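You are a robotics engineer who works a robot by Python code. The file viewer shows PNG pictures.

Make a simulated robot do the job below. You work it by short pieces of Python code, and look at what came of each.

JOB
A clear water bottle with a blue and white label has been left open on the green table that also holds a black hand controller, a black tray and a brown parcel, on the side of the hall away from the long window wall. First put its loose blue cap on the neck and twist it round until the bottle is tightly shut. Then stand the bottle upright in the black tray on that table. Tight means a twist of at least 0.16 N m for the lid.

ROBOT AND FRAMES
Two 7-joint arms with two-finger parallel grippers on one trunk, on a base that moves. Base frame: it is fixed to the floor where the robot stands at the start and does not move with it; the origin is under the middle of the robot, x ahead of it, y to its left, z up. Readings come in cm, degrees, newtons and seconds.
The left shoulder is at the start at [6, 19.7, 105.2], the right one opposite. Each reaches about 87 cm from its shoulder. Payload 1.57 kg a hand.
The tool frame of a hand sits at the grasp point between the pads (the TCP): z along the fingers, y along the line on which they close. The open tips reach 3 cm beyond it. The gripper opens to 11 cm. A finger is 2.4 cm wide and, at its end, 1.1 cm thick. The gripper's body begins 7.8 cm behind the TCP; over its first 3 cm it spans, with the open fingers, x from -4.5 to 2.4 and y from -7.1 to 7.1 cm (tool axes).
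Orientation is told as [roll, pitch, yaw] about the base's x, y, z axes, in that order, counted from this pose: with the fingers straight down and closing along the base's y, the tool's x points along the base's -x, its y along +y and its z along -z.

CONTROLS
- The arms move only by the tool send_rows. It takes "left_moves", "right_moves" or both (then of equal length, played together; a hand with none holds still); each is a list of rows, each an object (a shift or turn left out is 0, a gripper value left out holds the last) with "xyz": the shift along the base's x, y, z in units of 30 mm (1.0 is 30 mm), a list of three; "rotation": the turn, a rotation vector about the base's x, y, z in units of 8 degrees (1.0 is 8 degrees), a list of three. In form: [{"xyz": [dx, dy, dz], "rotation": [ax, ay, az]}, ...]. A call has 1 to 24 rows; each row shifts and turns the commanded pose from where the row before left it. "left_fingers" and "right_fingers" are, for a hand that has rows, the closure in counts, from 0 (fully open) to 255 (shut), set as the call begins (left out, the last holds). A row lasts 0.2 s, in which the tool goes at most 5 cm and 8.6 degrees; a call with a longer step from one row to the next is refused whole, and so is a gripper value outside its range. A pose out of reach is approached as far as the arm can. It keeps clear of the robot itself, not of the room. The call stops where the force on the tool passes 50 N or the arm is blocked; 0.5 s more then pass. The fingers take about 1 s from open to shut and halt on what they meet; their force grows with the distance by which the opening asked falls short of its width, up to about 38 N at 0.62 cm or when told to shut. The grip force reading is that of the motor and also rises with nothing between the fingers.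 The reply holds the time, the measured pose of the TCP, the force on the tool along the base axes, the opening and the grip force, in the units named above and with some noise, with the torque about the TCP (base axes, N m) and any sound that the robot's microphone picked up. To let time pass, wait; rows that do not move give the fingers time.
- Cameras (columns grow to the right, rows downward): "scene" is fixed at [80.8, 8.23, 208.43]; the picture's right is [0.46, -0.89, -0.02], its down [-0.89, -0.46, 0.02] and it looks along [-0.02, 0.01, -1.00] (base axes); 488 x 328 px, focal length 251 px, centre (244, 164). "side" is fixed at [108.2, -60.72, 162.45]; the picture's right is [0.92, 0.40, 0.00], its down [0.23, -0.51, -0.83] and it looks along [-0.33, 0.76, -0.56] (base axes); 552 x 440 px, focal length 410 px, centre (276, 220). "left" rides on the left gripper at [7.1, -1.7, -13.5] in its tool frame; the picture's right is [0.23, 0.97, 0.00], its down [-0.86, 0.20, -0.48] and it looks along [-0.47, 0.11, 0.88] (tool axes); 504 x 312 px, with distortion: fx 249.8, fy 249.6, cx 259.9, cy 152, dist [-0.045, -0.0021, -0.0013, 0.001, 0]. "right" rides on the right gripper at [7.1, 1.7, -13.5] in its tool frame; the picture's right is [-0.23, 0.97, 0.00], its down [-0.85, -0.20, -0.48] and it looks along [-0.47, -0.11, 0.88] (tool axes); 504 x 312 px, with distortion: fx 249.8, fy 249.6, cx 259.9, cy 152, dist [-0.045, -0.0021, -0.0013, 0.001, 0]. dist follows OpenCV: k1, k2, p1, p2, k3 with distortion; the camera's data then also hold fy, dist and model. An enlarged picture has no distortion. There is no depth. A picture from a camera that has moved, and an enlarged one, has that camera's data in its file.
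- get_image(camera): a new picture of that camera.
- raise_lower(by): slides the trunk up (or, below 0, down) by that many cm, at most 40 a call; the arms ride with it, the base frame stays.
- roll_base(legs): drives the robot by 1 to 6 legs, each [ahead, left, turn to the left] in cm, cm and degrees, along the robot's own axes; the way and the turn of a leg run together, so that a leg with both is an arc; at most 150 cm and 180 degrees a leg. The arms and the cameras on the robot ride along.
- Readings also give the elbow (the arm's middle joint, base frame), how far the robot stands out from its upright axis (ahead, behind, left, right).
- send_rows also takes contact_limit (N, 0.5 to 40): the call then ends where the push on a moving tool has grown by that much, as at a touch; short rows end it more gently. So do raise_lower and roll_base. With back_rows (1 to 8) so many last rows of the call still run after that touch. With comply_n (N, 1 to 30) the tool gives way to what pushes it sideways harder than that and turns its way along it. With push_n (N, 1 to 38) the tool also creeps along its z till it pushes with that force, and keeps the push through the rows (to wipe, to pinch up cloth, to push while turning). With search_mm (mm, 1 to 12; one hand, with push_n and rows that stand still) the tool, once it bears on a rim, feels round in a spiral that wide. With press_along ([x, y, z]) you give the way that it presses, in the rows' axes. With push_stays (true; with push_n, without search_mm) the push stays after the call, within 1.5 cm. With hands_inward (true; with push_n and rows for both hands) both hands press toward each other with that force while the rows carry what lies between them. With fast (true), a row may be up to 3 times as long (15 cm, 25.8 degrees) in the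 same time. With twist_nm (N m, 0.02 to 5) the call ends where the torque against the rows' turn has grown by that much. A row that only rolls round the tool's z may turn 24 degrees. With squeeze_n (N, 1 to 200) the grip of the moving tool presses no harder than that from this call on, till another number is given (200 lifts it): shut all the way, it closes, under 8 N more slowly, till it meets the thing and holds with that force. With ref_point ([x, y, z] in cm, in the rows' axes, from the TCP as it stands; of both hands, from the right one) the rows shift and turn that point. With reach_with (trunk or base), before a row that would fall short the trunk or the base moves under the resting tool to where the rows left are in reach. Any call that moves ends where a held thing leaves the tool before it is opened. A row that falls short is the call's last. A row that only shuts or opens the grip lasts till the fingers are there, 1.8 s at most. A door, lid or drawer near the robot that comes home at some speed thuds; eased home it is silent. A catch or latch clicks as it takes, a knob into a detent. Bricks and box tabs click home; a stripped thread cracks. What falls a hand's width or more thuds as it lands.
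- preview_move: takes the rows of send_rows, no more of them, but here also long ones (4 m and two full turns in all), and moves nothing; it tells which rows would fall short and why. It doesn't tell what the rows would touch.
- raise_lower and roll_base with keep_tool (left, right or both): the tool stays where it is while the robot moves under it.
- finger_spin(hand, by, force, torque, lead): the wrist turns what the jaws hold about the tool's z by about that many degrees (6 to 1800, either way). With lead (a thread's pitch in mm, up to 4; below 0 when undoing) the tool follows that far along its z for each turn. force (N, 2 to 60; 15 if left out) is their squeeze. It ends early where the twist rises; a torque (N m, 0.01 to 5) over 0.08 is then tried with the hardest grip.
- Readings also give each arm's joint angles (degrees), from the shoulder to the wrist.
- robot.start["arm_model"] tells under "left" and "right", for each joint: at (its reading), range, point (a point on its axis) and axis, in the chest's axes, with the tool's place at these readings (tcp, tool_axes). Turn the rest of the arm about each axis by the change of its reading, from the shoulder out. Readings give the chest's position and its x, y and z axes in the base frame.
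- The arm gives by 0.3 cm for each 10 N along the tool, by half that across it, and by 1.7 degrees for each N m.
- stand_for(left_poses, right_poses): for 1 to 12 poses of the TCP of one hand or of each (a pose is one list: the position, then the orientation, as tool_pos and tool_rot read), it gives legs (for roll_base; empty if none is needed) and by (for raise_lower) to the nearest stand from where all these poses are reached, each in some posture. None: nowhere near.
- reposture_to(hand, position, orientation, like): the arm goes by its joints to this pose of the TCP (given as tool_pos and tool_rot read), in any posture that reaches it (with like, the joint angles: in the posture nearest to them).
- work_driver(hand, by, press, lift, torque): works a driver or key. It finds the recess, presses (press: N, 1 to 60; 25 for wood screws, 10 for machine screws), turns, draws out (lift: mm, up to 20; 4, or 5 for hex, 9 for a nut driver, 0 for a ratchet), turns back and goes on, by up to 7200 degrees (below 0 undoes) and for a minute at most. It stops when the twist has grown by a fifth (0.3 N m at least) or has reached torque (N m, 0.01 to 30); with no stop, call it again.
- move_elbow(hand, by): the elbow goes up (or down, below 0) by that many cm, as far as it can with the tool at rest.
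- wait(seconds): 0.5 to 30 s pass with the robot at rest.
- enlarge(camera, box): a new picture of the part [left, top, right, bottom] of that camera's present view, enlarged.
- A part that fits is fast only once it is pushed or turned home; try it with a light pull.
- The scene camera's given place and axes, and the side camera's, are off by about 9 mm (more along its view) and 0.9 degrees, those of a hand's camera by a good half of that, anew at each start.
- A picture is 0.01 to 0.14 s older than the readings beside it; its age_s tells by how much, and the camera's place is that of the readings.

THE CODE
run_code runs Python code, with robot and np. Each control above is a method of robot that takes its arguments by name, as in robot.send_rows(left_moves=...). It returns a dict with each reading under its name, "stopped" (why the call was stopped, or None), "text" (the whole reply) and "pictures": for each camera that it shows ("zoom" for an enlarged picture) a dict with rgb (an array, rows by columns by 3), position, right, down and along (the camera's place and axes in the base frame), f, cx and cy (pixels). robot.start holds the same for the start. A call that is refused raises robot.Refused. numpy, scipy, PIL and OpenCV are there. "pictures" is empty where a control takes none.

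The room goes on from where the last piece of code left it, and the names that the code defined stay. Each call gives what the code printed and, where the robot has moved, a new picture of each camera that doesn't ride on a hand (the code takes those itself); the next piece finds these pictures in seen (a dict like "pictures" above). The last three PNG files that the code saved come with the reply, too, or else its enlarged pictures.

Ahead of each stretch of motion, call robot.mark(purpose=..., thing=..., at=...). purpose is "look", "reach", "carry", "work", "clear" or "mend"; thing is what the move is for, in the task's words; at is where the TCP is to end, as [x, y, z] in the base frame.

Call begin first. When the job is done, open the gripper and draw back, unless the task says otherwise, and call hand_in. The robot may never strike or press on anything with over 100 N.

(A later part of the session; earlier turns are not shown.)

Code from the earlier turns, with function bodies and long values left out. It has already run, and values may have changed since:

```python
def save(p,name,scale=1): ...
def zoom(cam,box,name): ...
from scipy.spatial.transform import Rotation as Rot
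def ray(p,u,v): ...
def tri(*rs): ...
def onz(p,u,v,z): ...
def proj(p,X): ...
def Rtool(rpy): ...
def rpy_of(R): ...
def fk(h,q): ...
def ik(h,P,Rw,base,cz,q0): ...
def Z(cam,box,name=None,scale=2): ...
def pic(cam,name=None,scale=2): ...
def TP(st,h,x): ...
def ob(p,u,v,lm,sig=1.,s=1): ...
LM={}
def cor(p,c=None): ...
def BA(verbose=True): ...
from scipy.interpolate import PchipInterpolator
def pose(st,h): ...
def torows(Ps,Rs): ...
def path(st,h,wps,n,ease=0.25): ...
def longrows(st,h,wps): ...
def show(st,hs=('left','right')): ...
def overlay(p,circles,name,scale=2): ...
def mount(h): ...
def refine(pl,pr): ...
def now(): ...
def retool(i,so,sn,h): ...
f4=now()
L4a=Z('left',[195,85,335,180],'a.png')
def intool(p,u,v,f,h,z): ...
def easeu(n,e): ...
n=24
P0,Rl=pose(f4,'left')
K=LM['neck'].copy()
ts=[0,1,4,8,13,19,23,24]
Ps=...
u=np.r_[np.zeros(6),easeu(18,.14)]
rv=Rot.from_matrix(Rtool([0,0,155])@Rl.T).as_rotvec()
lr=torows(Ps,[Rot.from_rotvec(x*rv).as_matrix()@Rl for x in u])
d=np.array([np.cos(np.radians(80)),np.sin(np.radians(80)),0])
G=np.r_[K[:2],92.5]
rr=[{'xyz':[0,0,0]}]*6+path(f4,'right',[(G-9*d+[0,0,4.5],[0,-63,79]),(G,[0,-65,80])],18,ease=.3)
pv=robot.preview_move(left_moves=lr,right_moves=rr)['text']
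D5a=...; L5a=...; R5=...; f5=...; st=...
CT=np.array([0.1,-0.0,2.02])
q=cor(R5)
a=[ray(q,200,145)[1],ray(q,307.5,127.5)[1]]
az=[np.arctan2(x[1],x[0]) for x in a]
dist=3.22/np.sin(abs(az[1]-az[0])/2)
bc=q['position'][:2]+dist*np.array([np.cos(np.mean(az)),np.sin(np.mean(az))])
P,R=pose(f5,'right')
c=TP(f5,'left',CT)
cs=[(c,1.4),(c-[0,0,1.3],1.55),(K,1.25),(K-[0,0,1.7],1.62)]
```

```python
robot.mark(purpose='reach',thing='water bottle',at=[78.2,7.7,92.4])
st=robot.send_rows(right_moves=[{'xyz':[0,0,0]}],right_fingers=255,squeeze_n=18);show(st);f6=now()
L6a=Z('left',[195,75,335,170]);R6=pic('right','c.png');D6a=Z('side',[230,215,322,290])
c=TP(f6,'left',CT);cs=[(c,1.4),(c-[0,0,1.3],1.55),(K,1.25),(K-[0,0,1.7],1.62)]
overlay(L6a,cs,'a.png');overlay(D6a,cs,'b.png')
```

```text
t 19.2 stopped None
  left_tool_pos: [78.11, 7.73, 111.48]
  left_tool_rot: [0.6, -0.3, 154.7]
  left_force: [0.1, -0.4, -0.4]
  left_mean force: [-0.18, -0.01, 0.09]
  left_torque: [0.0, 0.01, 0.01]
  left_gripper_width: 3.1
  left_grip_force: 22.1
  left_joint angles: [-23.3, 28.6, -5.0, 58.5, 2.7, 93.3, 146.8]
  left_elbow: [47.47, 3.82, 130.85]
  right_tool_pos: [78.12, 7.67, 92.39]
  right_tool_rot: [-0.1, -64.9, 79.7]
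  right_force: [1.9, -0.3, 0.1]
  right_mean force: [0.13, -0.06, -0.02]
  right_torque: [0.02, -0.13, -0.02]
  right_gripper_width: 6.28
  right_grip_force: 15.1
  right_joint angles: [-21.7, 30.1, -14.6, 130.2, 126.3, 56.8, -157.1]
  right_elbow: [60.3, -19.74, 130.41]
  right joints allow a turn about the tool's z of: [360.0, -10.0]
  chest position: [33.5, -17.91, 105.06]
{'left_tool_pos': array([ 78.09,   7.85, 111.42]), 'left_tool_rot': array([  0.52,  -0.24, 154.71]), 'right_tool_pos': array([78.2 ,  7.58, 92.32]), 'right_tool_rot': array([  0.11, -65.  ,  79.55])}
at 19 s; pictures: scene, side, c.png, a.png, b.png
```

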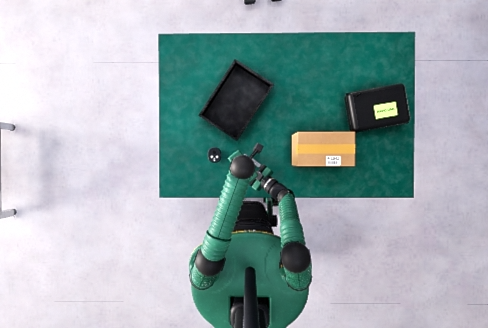

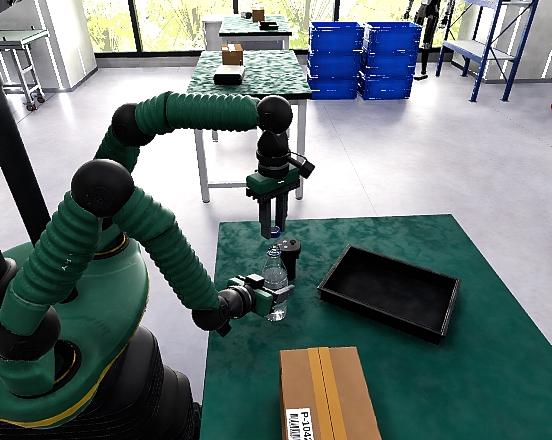

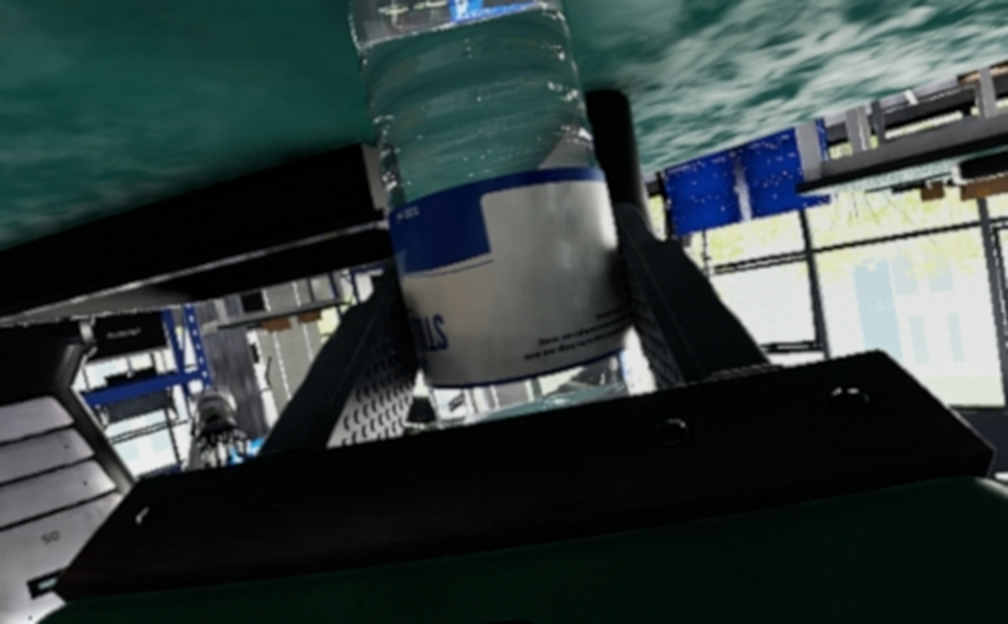

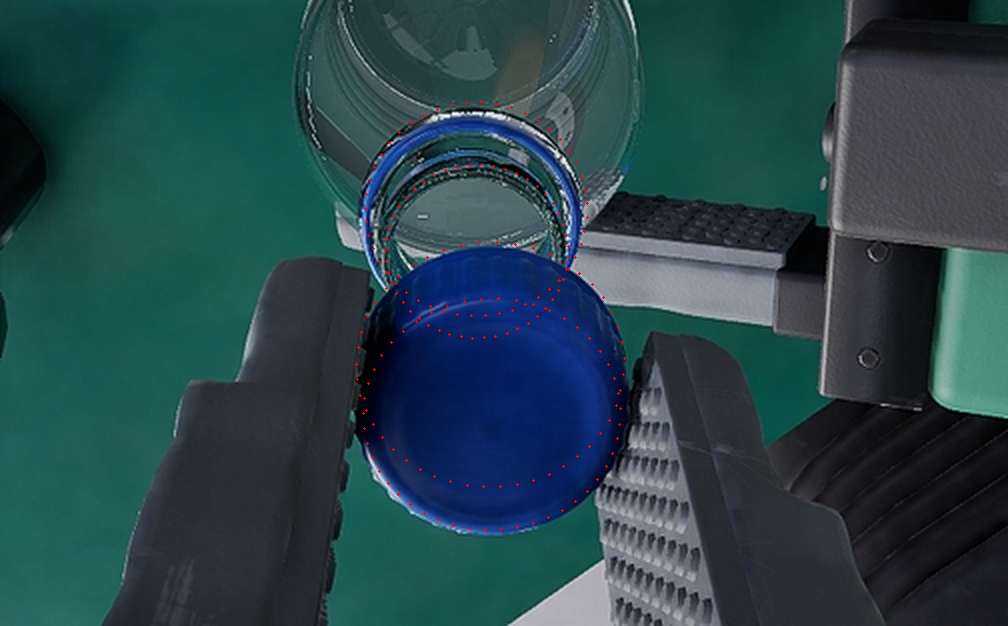

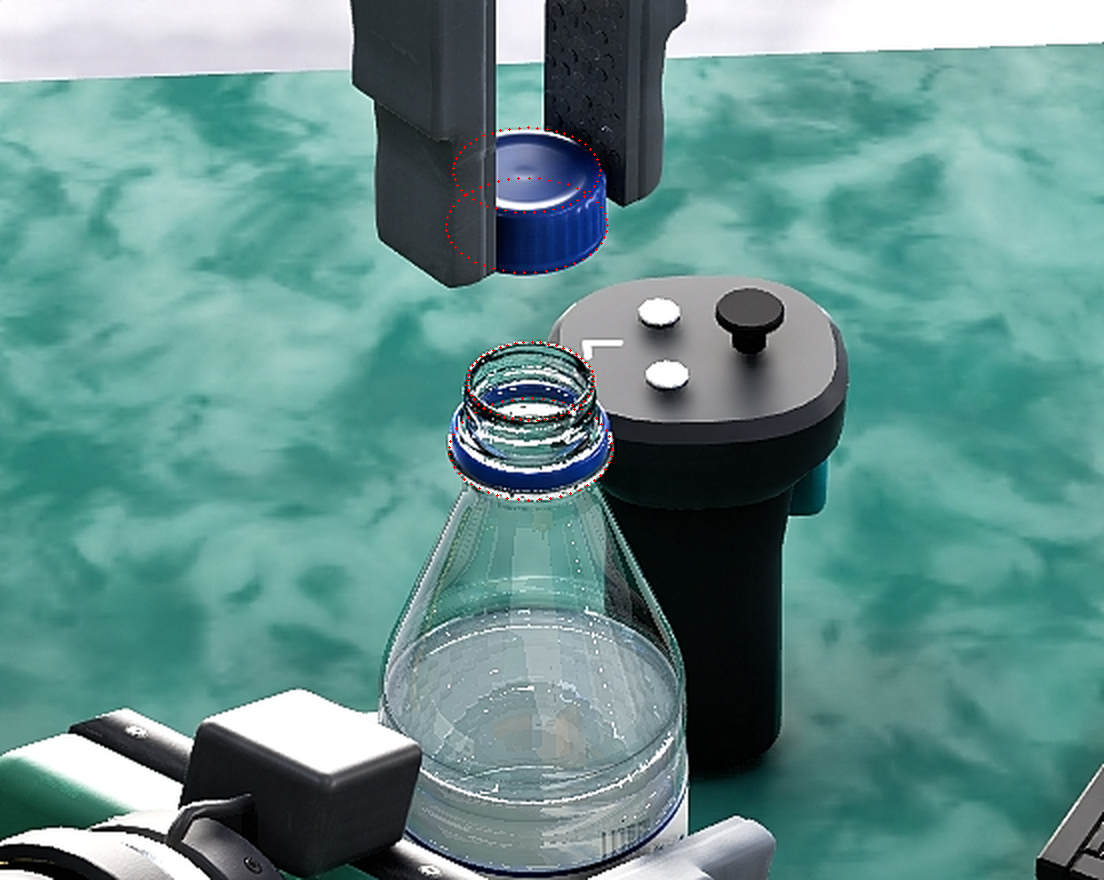

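```python
K=np.array([78.11,7.99,104.21])
T=K-Rtool([0,0,155])@np.array([0.1,0,0])
robot.mark(purpose='carry',thing='blue cap',at=[78.0,8.0,106.9])
lr=path(f6,'left',[([T[0],T[1],107.95],[0,0,155])],5,ease=.4)
st=robot.send_rows(left_moves=lr);show(st,('left',));f7=now()
L7a=Z('left',[195,75,335,170]);D7a=Z('side',[230,215,322,290])
c=TP(f7,'left',CT);print(c,K);cs=[(c,1.4),(c-[0,0,1.3],1.55),(K,1.25),(K-[0,0,1.7],1.62)]
save(L7a,'a.png',2);save(D7a,'b.png',2)
```

```text
left max step 1.16 0.21
t 20.6 stopped None
  left_tool_pos: [78.04, 8.15, 107.86]
  left_tool_rot: [0.1, 0.0, 155.2]
  left_force: [0.0, -0.4, -0.2]
  left_torque: [0.01, 0.0, -0.01]
  left_gripper_width: 3.1
  left_grip_force: 22.4
  left_joint angles: [-23.5, 27.3, -5.3, 67.1, 2.5, 85.7, 146.9]
  left_elbow: [46.77, 3.8, 131.24]
  left joints allow a turn about the tool's z of: [340.0, -20.0]
  chest position: [33.48, -17.89, 105.06]
{'left_tool_pos': array([ 77.92,   8.12, 107.96]), 'left_tool_rot': array([  0.16,  -0.  , 155.25]), 'right_tool_pos': array([78.1 ,  7.56, 92.29]), 'right_tool_rot': array([  0.52, -64.9 ,  79.67])}
[ 78.01   8.07 105.94] [ 78.11   7.99 104.21]
at 21 s; pictures: scene, side, a.png, b.png
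```

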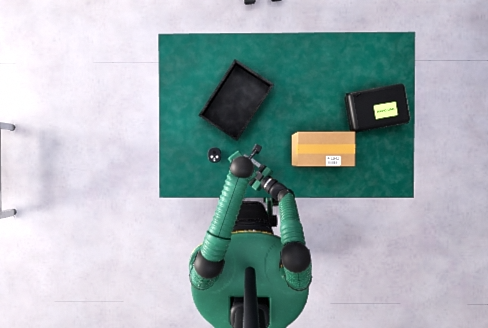

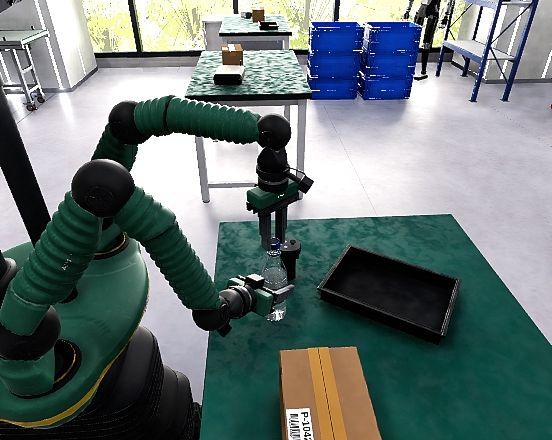

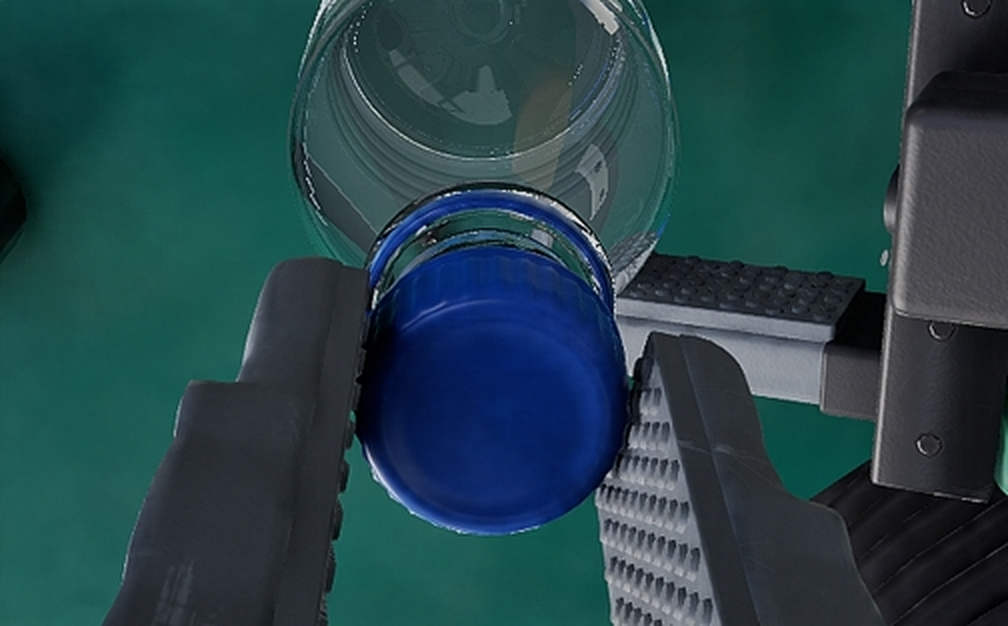

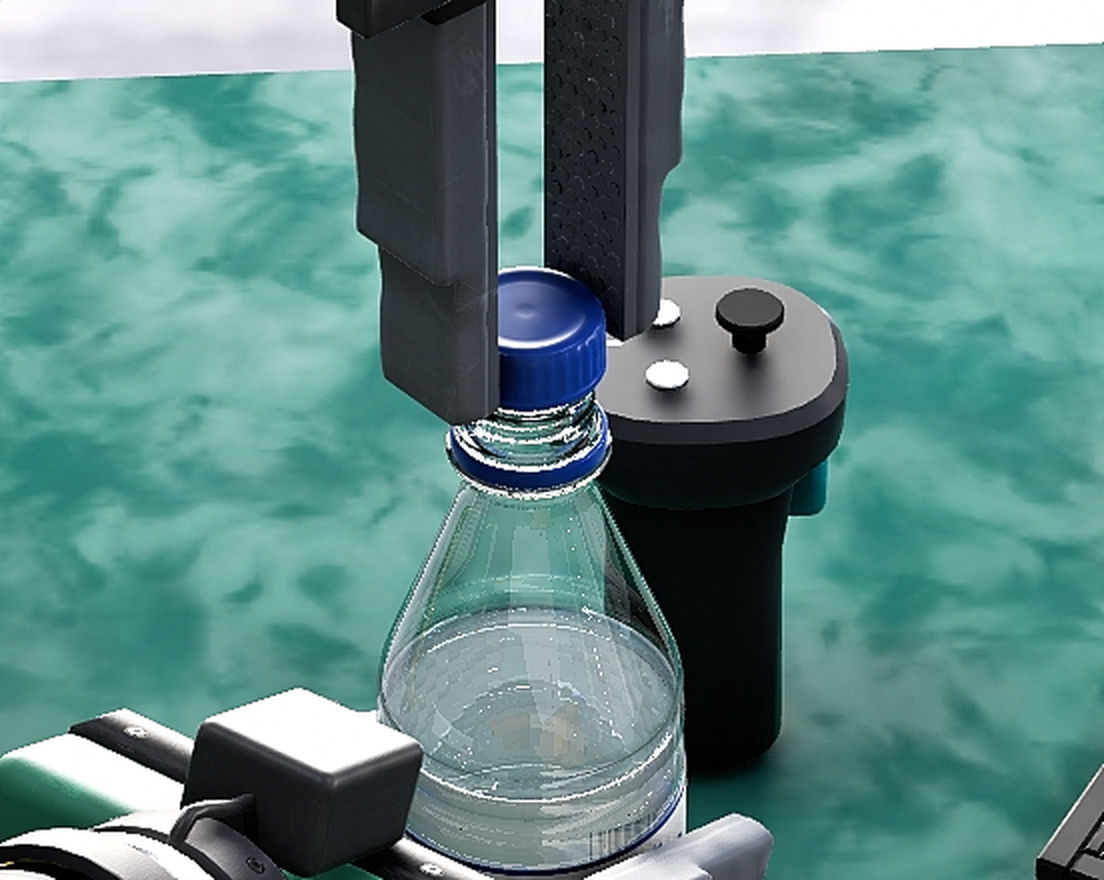

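```python
cs=[(c-[0,0,1.3],1.55),(np.r_[c[:2],K[2]-1.7],1.62)]
overlay(L7a,cs,'a.png');overlay(D7a,cs,'b.png')
```

```text
at 21 s; pictures: a.png, b.png
```

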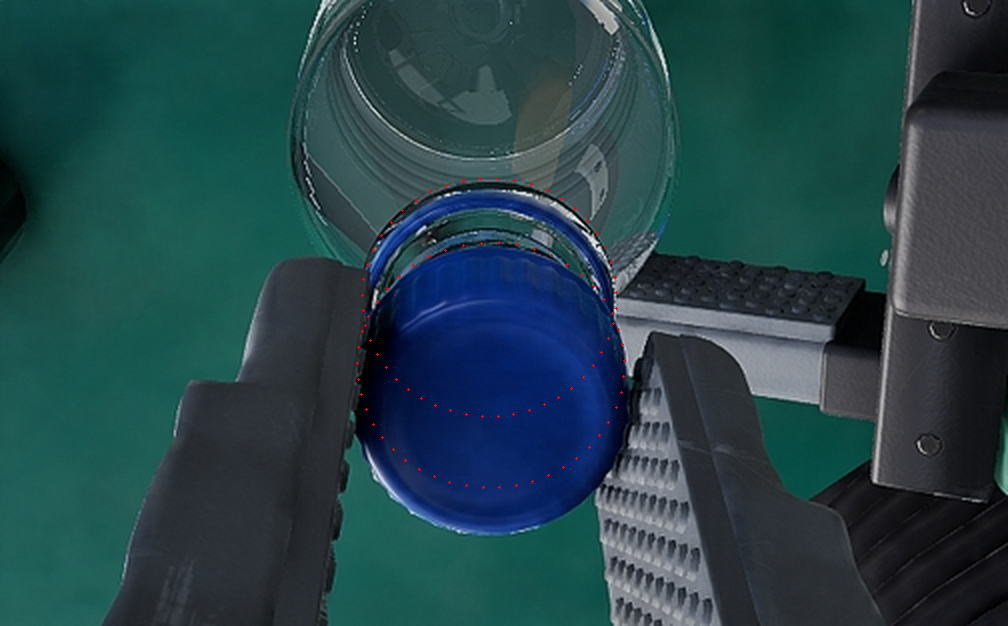

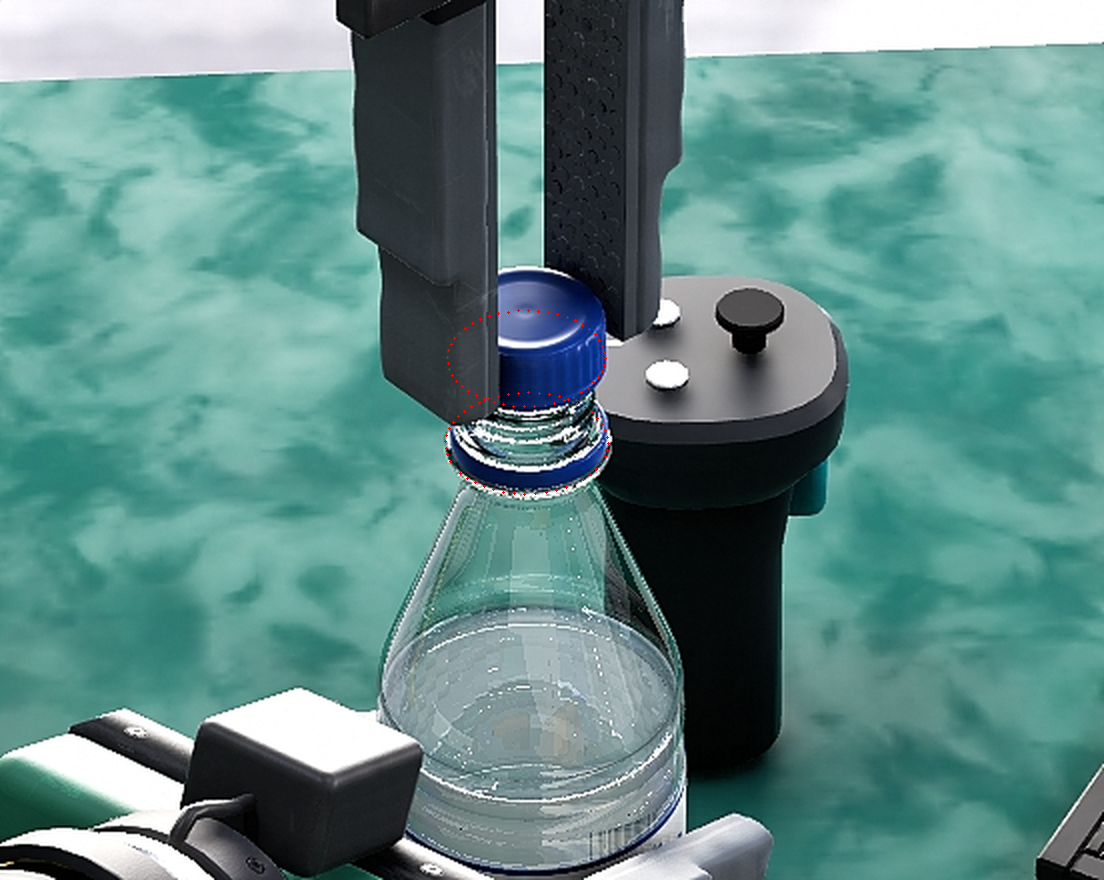

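```python
robot.mark(purpose='carry',thing='blue cap',at=[77.95,8.1,106.8])
st=robot.send_rows(left_moves=[{'xyz':[0,0,-0.2/3]}]*8,contact_limit=3);show(st);f8=now()
L8a=Z('left',[195,75,335,170],'a.png');D8a=Z('side',[230,215,322,290],'b.png')
```

```text
t 22.7 stopped stopped in row 8 (left hand): the force on the tool changed by as much as was asked; the commanded pose now lies on the row's line, as far along as the tool got
  left_tool_pos: [78.08, 7.91, 106.85]
  left_tool_rot: [0.4, 0.1, 155.3]
  left_force: [0.5, -1.6, -0.8]
  left_torque: [-0.09, -0.01, 0.01]
  left_gripper_width: 3.1
  left_grip_force: 22.2
  left_joint angles: [-23.5, 27.3, -5.3, 69.0, 2.8, 83.9, 146.7]
  left_elbow: [46.77, 3.8, 131.24]
  right_tool_pos: [78.09, 7.72, 92.39]
  right_tool_rot: [0.0, -64.9, 80.2]
  right_force: [-0.6, -0.3, -0.3]
  right_torque: [-0.01, -0.02, -0.01]
  right_gripper_width: 6.28
  right_grip_force: 18.8
  right_joint angles: [-21.5, 30.2, -14.6, 129.8, 125.4, 56.9, -156.7]
  right_elbow: [60.59, -19.8, 130.33]
  left joints allow a turn about the tool's z of: [340.0, -20.0]
  chest position: [33.48, -17.9, 105.06]
  stopped in row 8 (left hand): the force on the tool changed by as much as was asked; the commanded pose now lies on the row's line, as far along as the tool got
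{'left_tool_pos': array([ 77.89,   8.1 , 107.04]), 'left_tool_rot': array([  0.37,   0.09, 155.19]), 'right_tool_pos': array([78.1 ,  7.58, 92.29]), 'right_tool_rot': array([  0.21, -64.92,  79.95])}
at 23 s; pictures: scene, side, a.png, b.png
```

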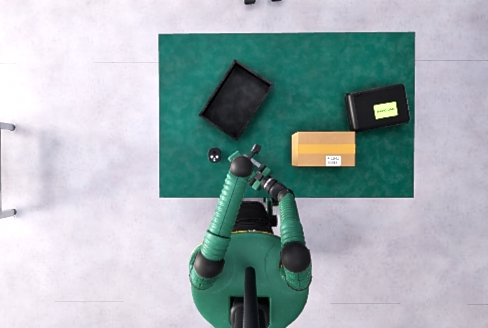

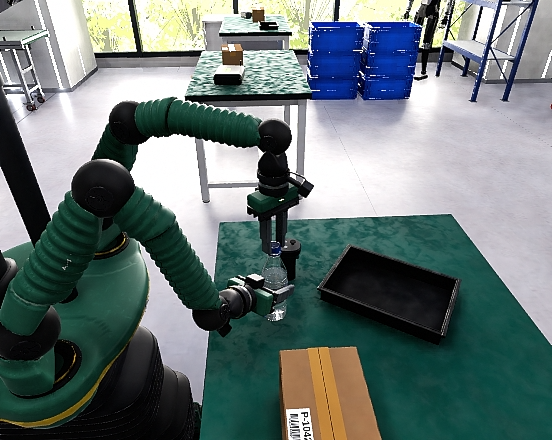

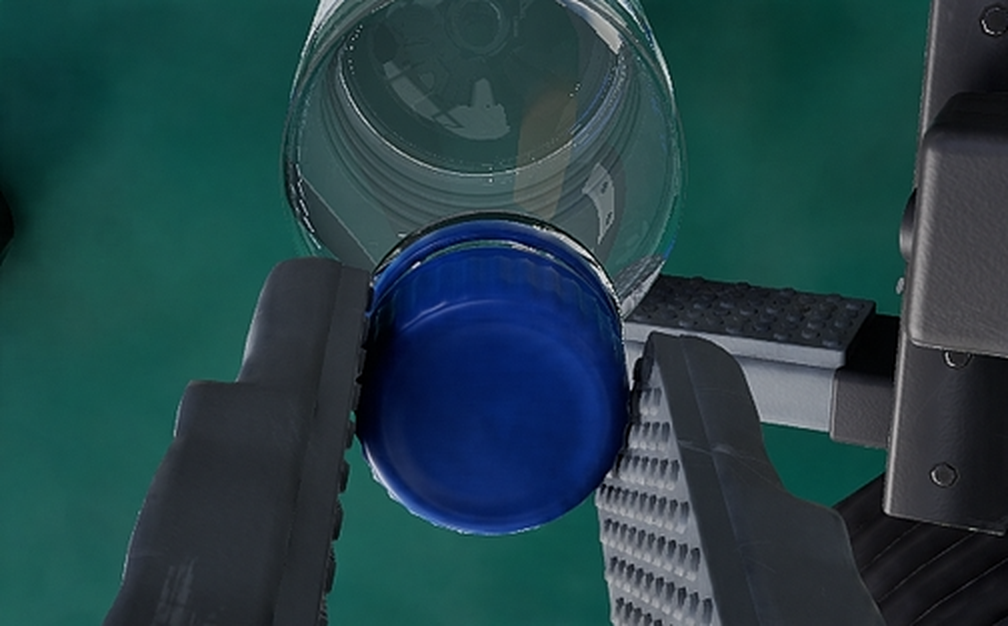

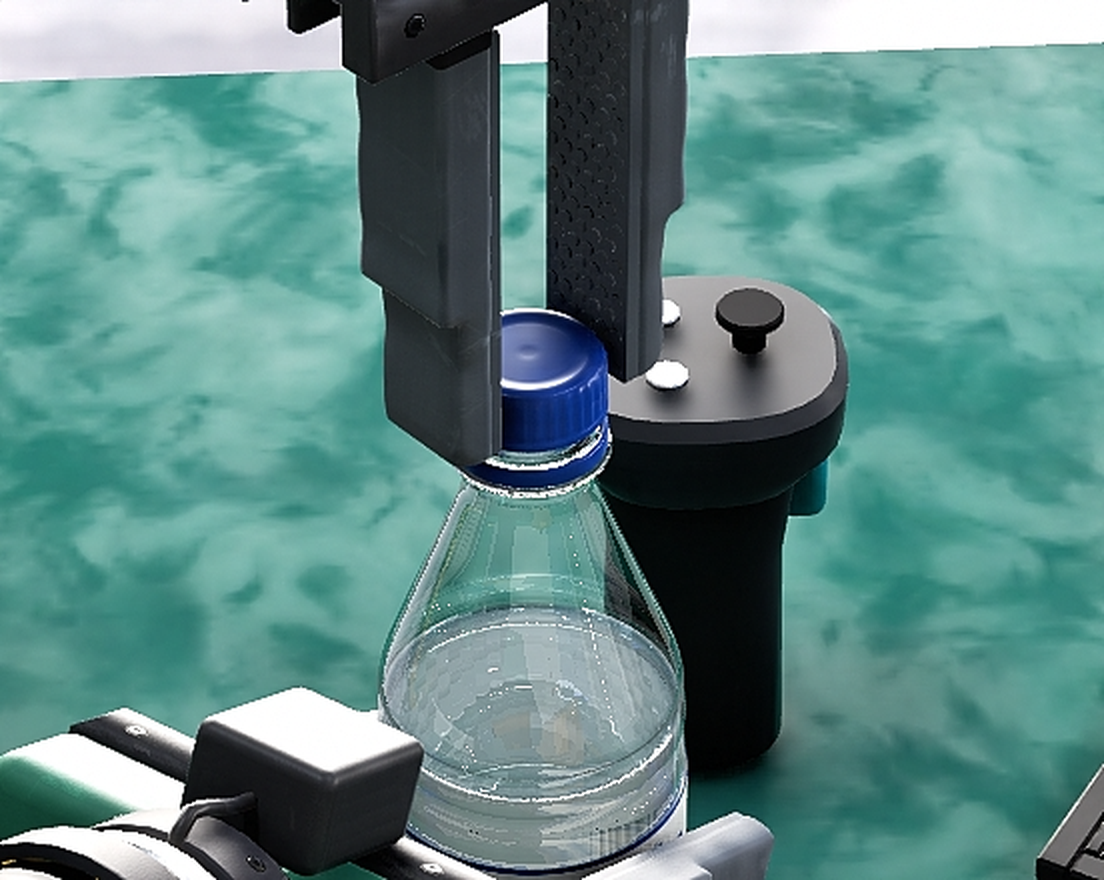

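```python
robot.mark(purpose='work',thing='blue cap',at=[78.0,8.05,106.6])
angs=[8,13]+[17]*11+[14,11]+[8.2]*9;print(sum(angs),len(angs))
rows=[{'rotation':[0,0,-a/8]} for a in angs]
rp=(pose(f8,'left')[1]@np.array([0.1,0,0])).tolist()
try:
    st=robot.send_rows(left_moves=rows,push_n=4,twist_nm=0.26,ref_point=rp)
except robot.Refused as e:
    print('refused',e);st=robot.send_rows(left_moves=rows,push_n=4,twist_nm=0.26)
show(st);f9=now()
L9a=Z('left',[195,75,335,170],'a.png');D9a=Z('side',[230,215,322,290],'b.png');R9=pic('right','c.png')
```

```text
306.79999999999995 24
t 27.3 stopped stopped in row 20 (left hand): the torque grew by the amount asked; the commanded pose is now the measured one
  left_tool_pos: [78.18, 7.97, 106.63]
  left_tool_rot: [0.1, -0.1, -110.4]
  left_force: [-0.7, 0.4, 2.0]
  left_torque: [0.0, -0.05, -0.24]
  left_gripper_width: 3.1
  left_grip_force: 22.2
  left_joint angles: [4.0, 32.0, 40.1, 68.9, -20.0, 85.6, -104.2]
  left_elbow: [46.64, 9.94, 129.86]
  right_tool_pos: [78.06, 7.74, 92.38]
  right_tool_rot: [1.2, -64.9, 78.9]
  right_force: [-0.5, 0.2, -0.4]
  right_torque: [0.04, 0.03, 0.25]
  right_gripper_width: 6.27
  right_grip_force: 18.6
  right_joint angles: [-21.4, 30.2, -14.5, 129.7, 125.1, 56.8, -156.0]
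  right_elbow: [60.59, -19.8, 130.33]
  left joints allow a turn about the tool's z of: [80.0, -290.0]
  chest position: [33.46, -17.89, 105.06]
  stopped in row 20 (left hand): the torque grew by the amount asked; the commanded pose is now the measured one
{'left_tool_pos': array([ 78.11,   7.99, 106.67]), 'left_tool_rot': array([   0.08,   -0.13, -110.31]), 'right_tool_pos': array([78.16,  7.75, 92.27]), 'right_tool_rot': array([  1.5 , -64.92,  78.7 ])}
at 27 s; pictures: scene, side, a.png, b.png, c.png
```

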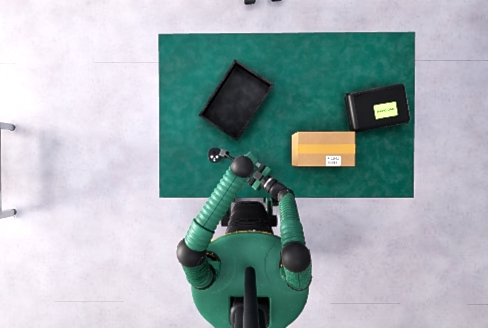

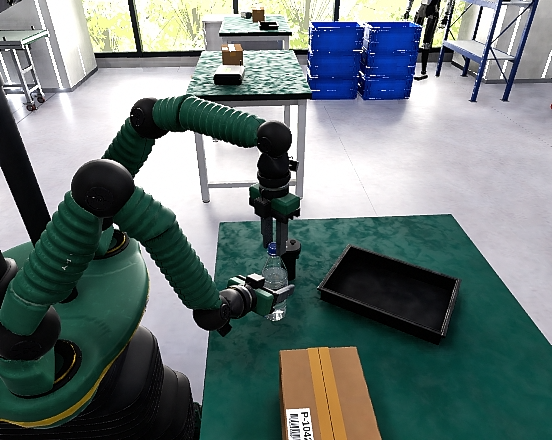

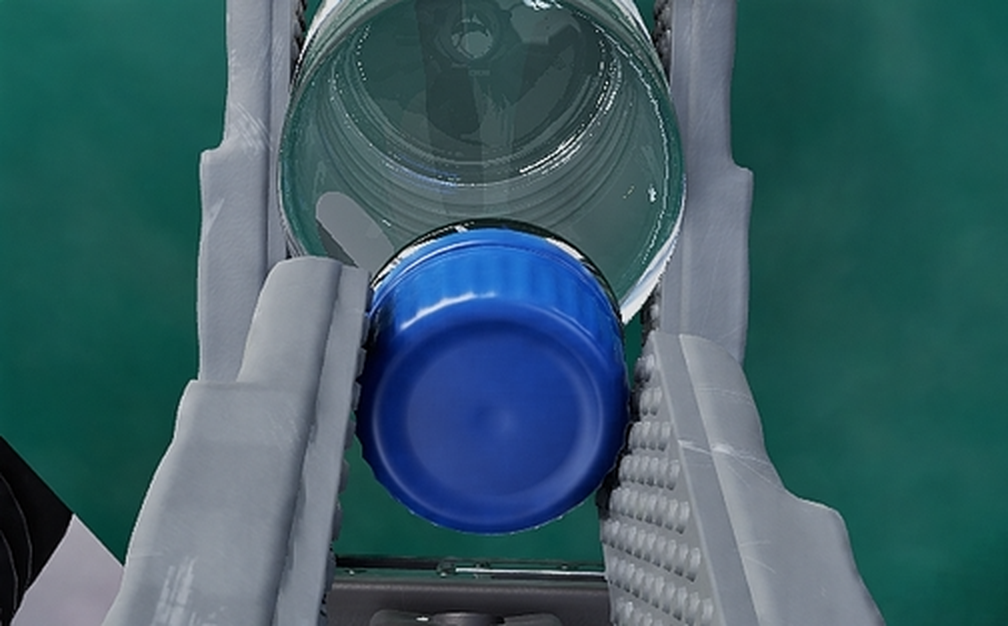

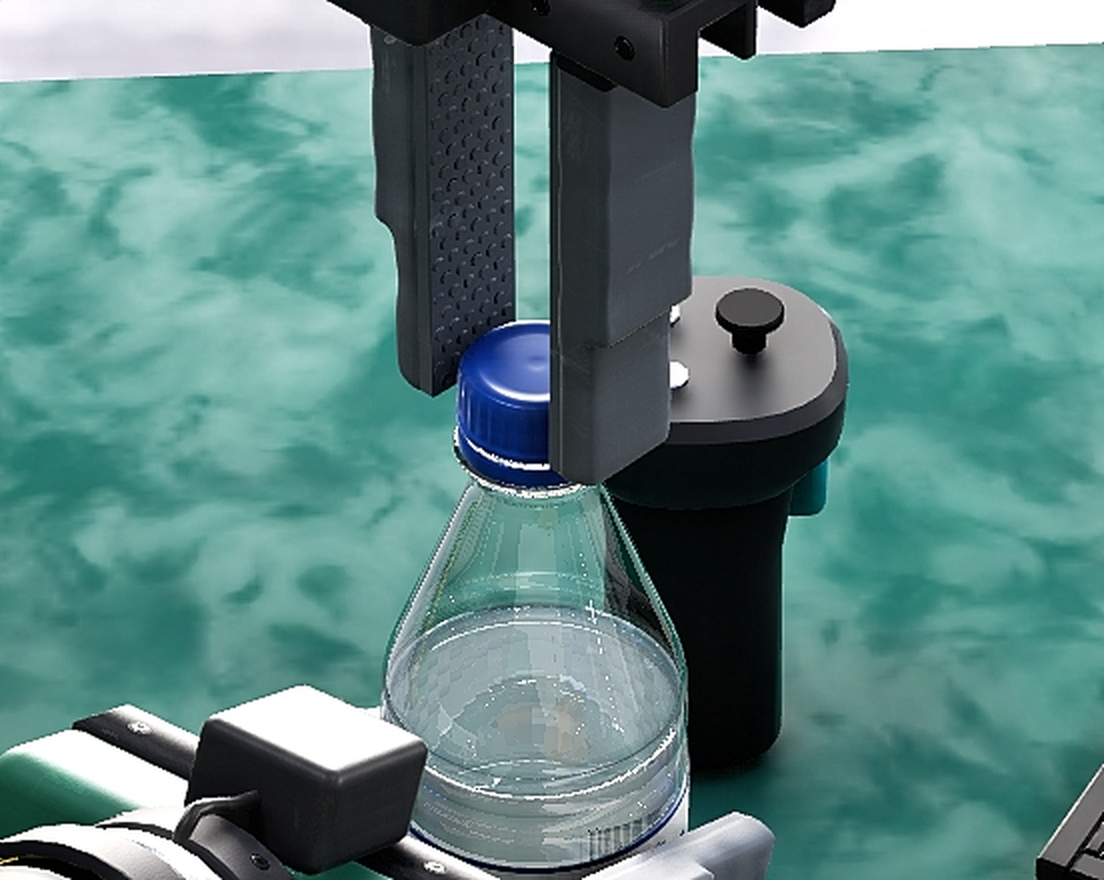

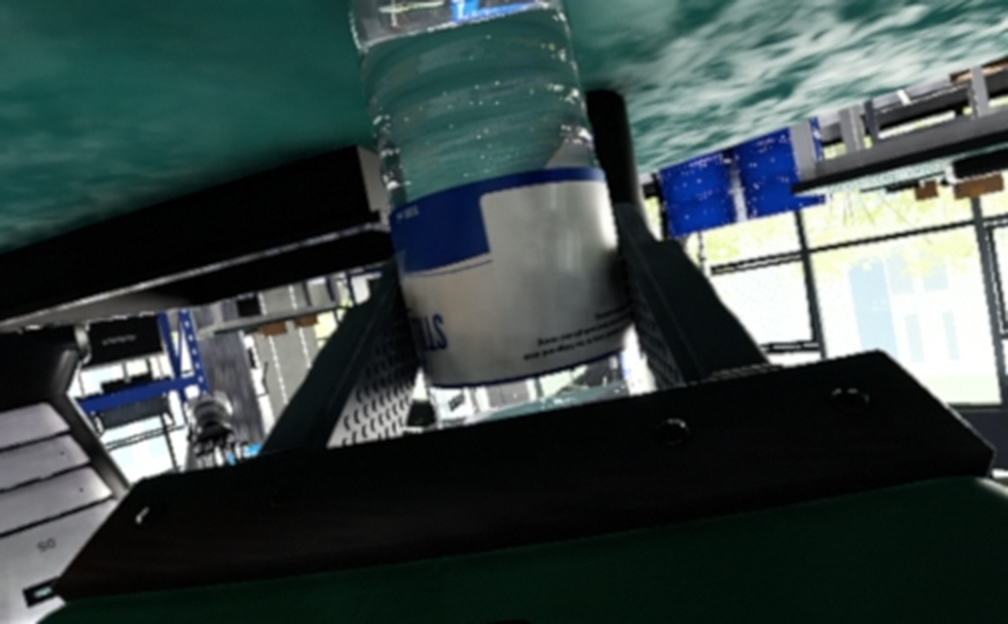

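```python
robot.mark(purpose='clear',thing='blue cap',at=[65,14,117])
st=robot.send_rows(left_moves=[{'xyz':[0,0,0]}],left_fingers=120);print(st['left_gripper_width'],st['stopped'])
if st['left_gripper_width']>4.5:
    lr=path(f9,'left',[([77.6,8.2,111.5],None),([65,14,117],None)],9,ease=.35)
    st=robot.send_rows(left_moves=lr)
show(st);f10=now()
D10a=Z('side',[238,225,314,285],'a.png');S10a=Z('scene',[185,50,305,180],'b.png');L10=pic('left','c.png')
```

```text
5.77 None
left max step 3.75 0.0
t 30.6 stopped None
  left_tool_pos: [65.05, 13.9, 116.73]
  left_tool_rot: [0.1, -0.3, -109.9]
  left_force: [-0.5, -0.1, 0.4]
  left_torque: [-0.01, 0.02, 0.0]
  left_gripper_width: 5.77
  left_grip_force: 0.0
  left_joint angles: [26.0, 6.7, 39.2, 81.1, -4.1, 93.6, -124.1]
  left_elbow: [35.04, 5.99, 135.61]
  right_tool_pos: [78.06, 7.77, 92.38]
  right_tool_rot: [1.0, -64.8, 78.7]
  right_force: [-0.2, -0.7, 0.5]
  right_torque: [-0.01, 0.01, 0.0]
  right_gripper_width: 6.26
  right_grip_force: 18.6
  right_joint angles: [-21.6, 30.2, -14.5, 129.8, 125.7, 56.6, -156.2]
  right_elbow: [60.59, -19.8, 130.33]
  left joints allow a turn about the tool's z of: [50.0, -300.0]
  chest position: [33.41, -17.87, 105.06]
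{'left_tool_pos': array([ 65.08,  13.91, 116.78]), 'left_tool_rot': array([   0.02,   -0.16, -109.83]), 'right_tool_pos': array([78.13,  7.74, 92.28]), 'right_tool_rot': array([  1.06, -64.78,  78.71])}
at 31 s; pictures: scene, side, a.png, b.png, c.png
```

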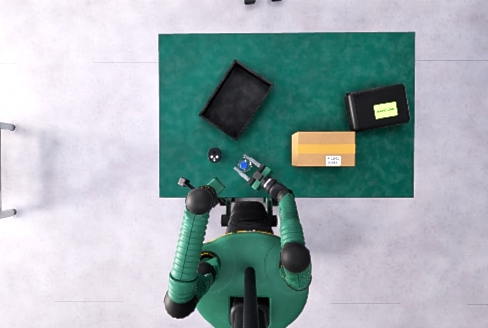

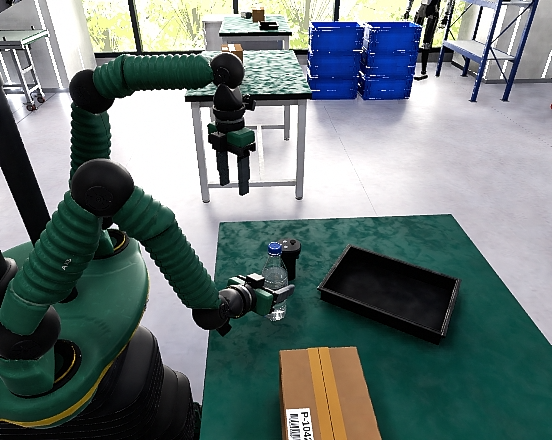

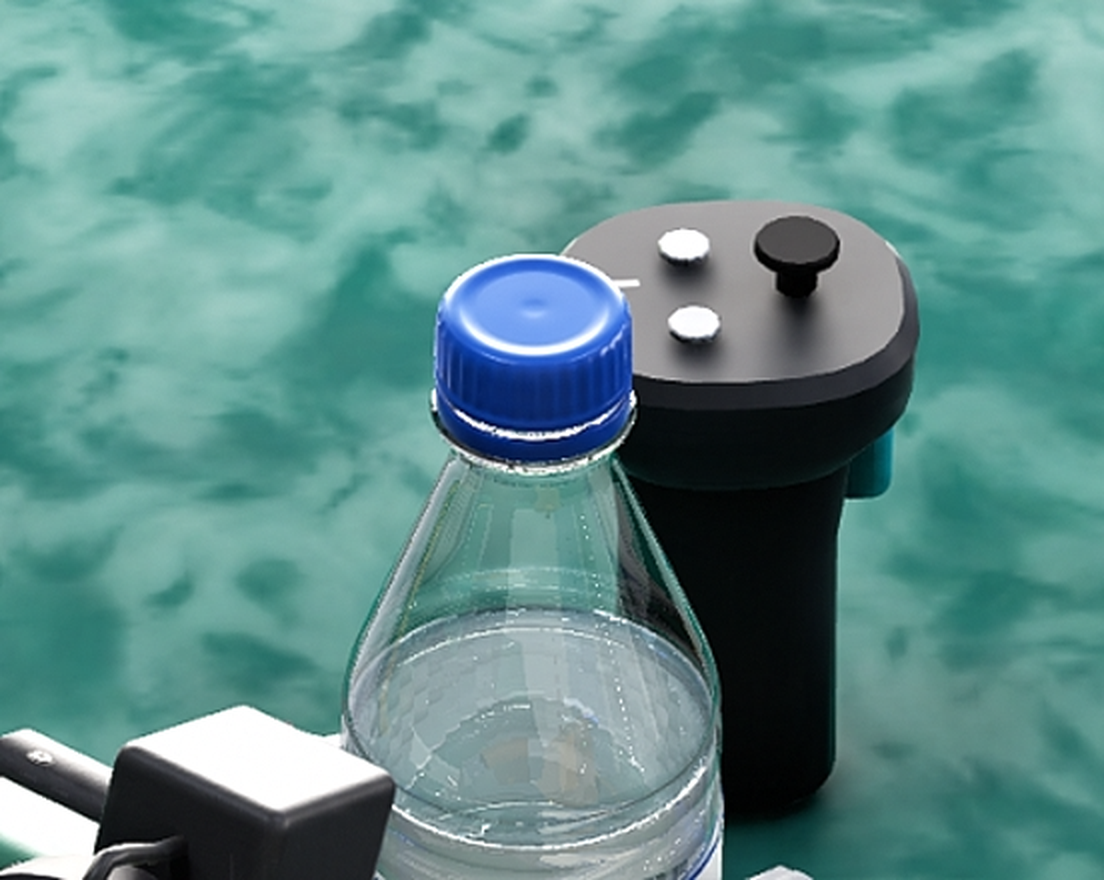

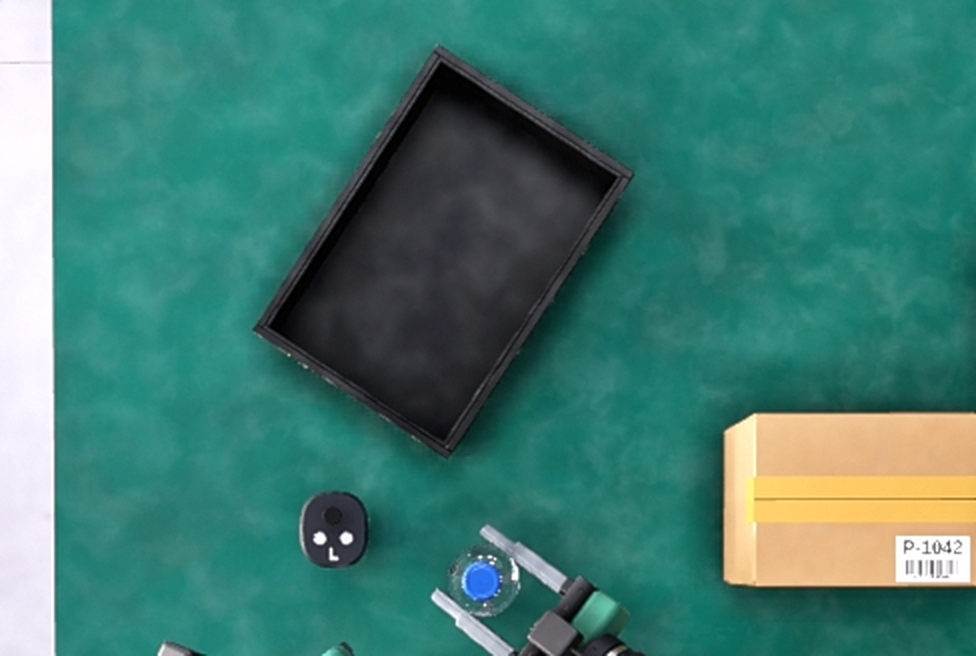

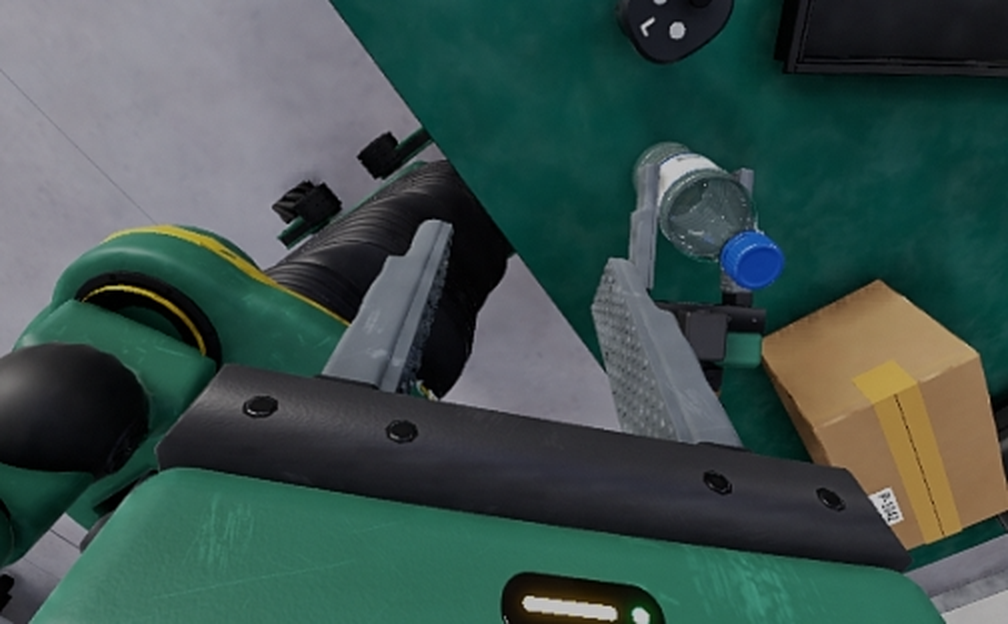

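```python
rr=path(f10,'right',[([79.3,8.5,97.5],[0.3,-65,78.5]),([85,13,100.2],[0.1,-65,76]),([95.5,22.3,100],[0.1,-65,70]),([98.7,25.2,97],[0.1,-65,68]),([99,25.5,94],[0.1,-65,68])],18,ease=.3)
pv=robot.preview_move(right_moves=rr+[{'xyz':[0,0,-.8]}])['text'];print(pv)
if 'every row' in pv:
    robot.mark(purpose='carry',thing='water bottle',at=[99,25.5,92.7])
    st=robot.send_rows(right_moves=rr);show(st,('right',));f11=now()
    D11a=Z('side',[300,190,480,350],'a.png');S11a=Z('scene',[185,50,305,180],'b.png');R11=pic('right','c.png')
```

```text
right max step 3.19 1.26
every row is in reach
t 35.2 stopped None
  right_tool_pos: [99.18, 25.44, 94.22]
  right_tool_rot: [0.1, -65.0, 68.1]
  right_force: [-0.4, -0.7, -4.7]
  right_torque: [0.01, 0.0, -0.01]
  right_gripper_width: 6.26
  right_grip_force: 19.1
  right_joint angles: [-19.5, 61.1, -10.5, 59.7, 103.1, 28.8, -107.6]
  right_elbow: [68.23, -12.4, 117.2]
  right joints allow a turn about the tool's z of: [280.0, -60.0]
  chest position: [33.35, -17.75, 105.18]
{'left_tool_pos': array([ 65.14,  13.95, 116.83]), 'left_tool_rot': array([   0.04,   -0.14, -109.83]), 'right_tool_pos': array([99.12, 25.46, 94.1 ]), 'right_tool_rot': array([  0.24, -65.11,  67.84])}
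at 35 s; pictures: scene, side, a.png, b.png, c.png
```

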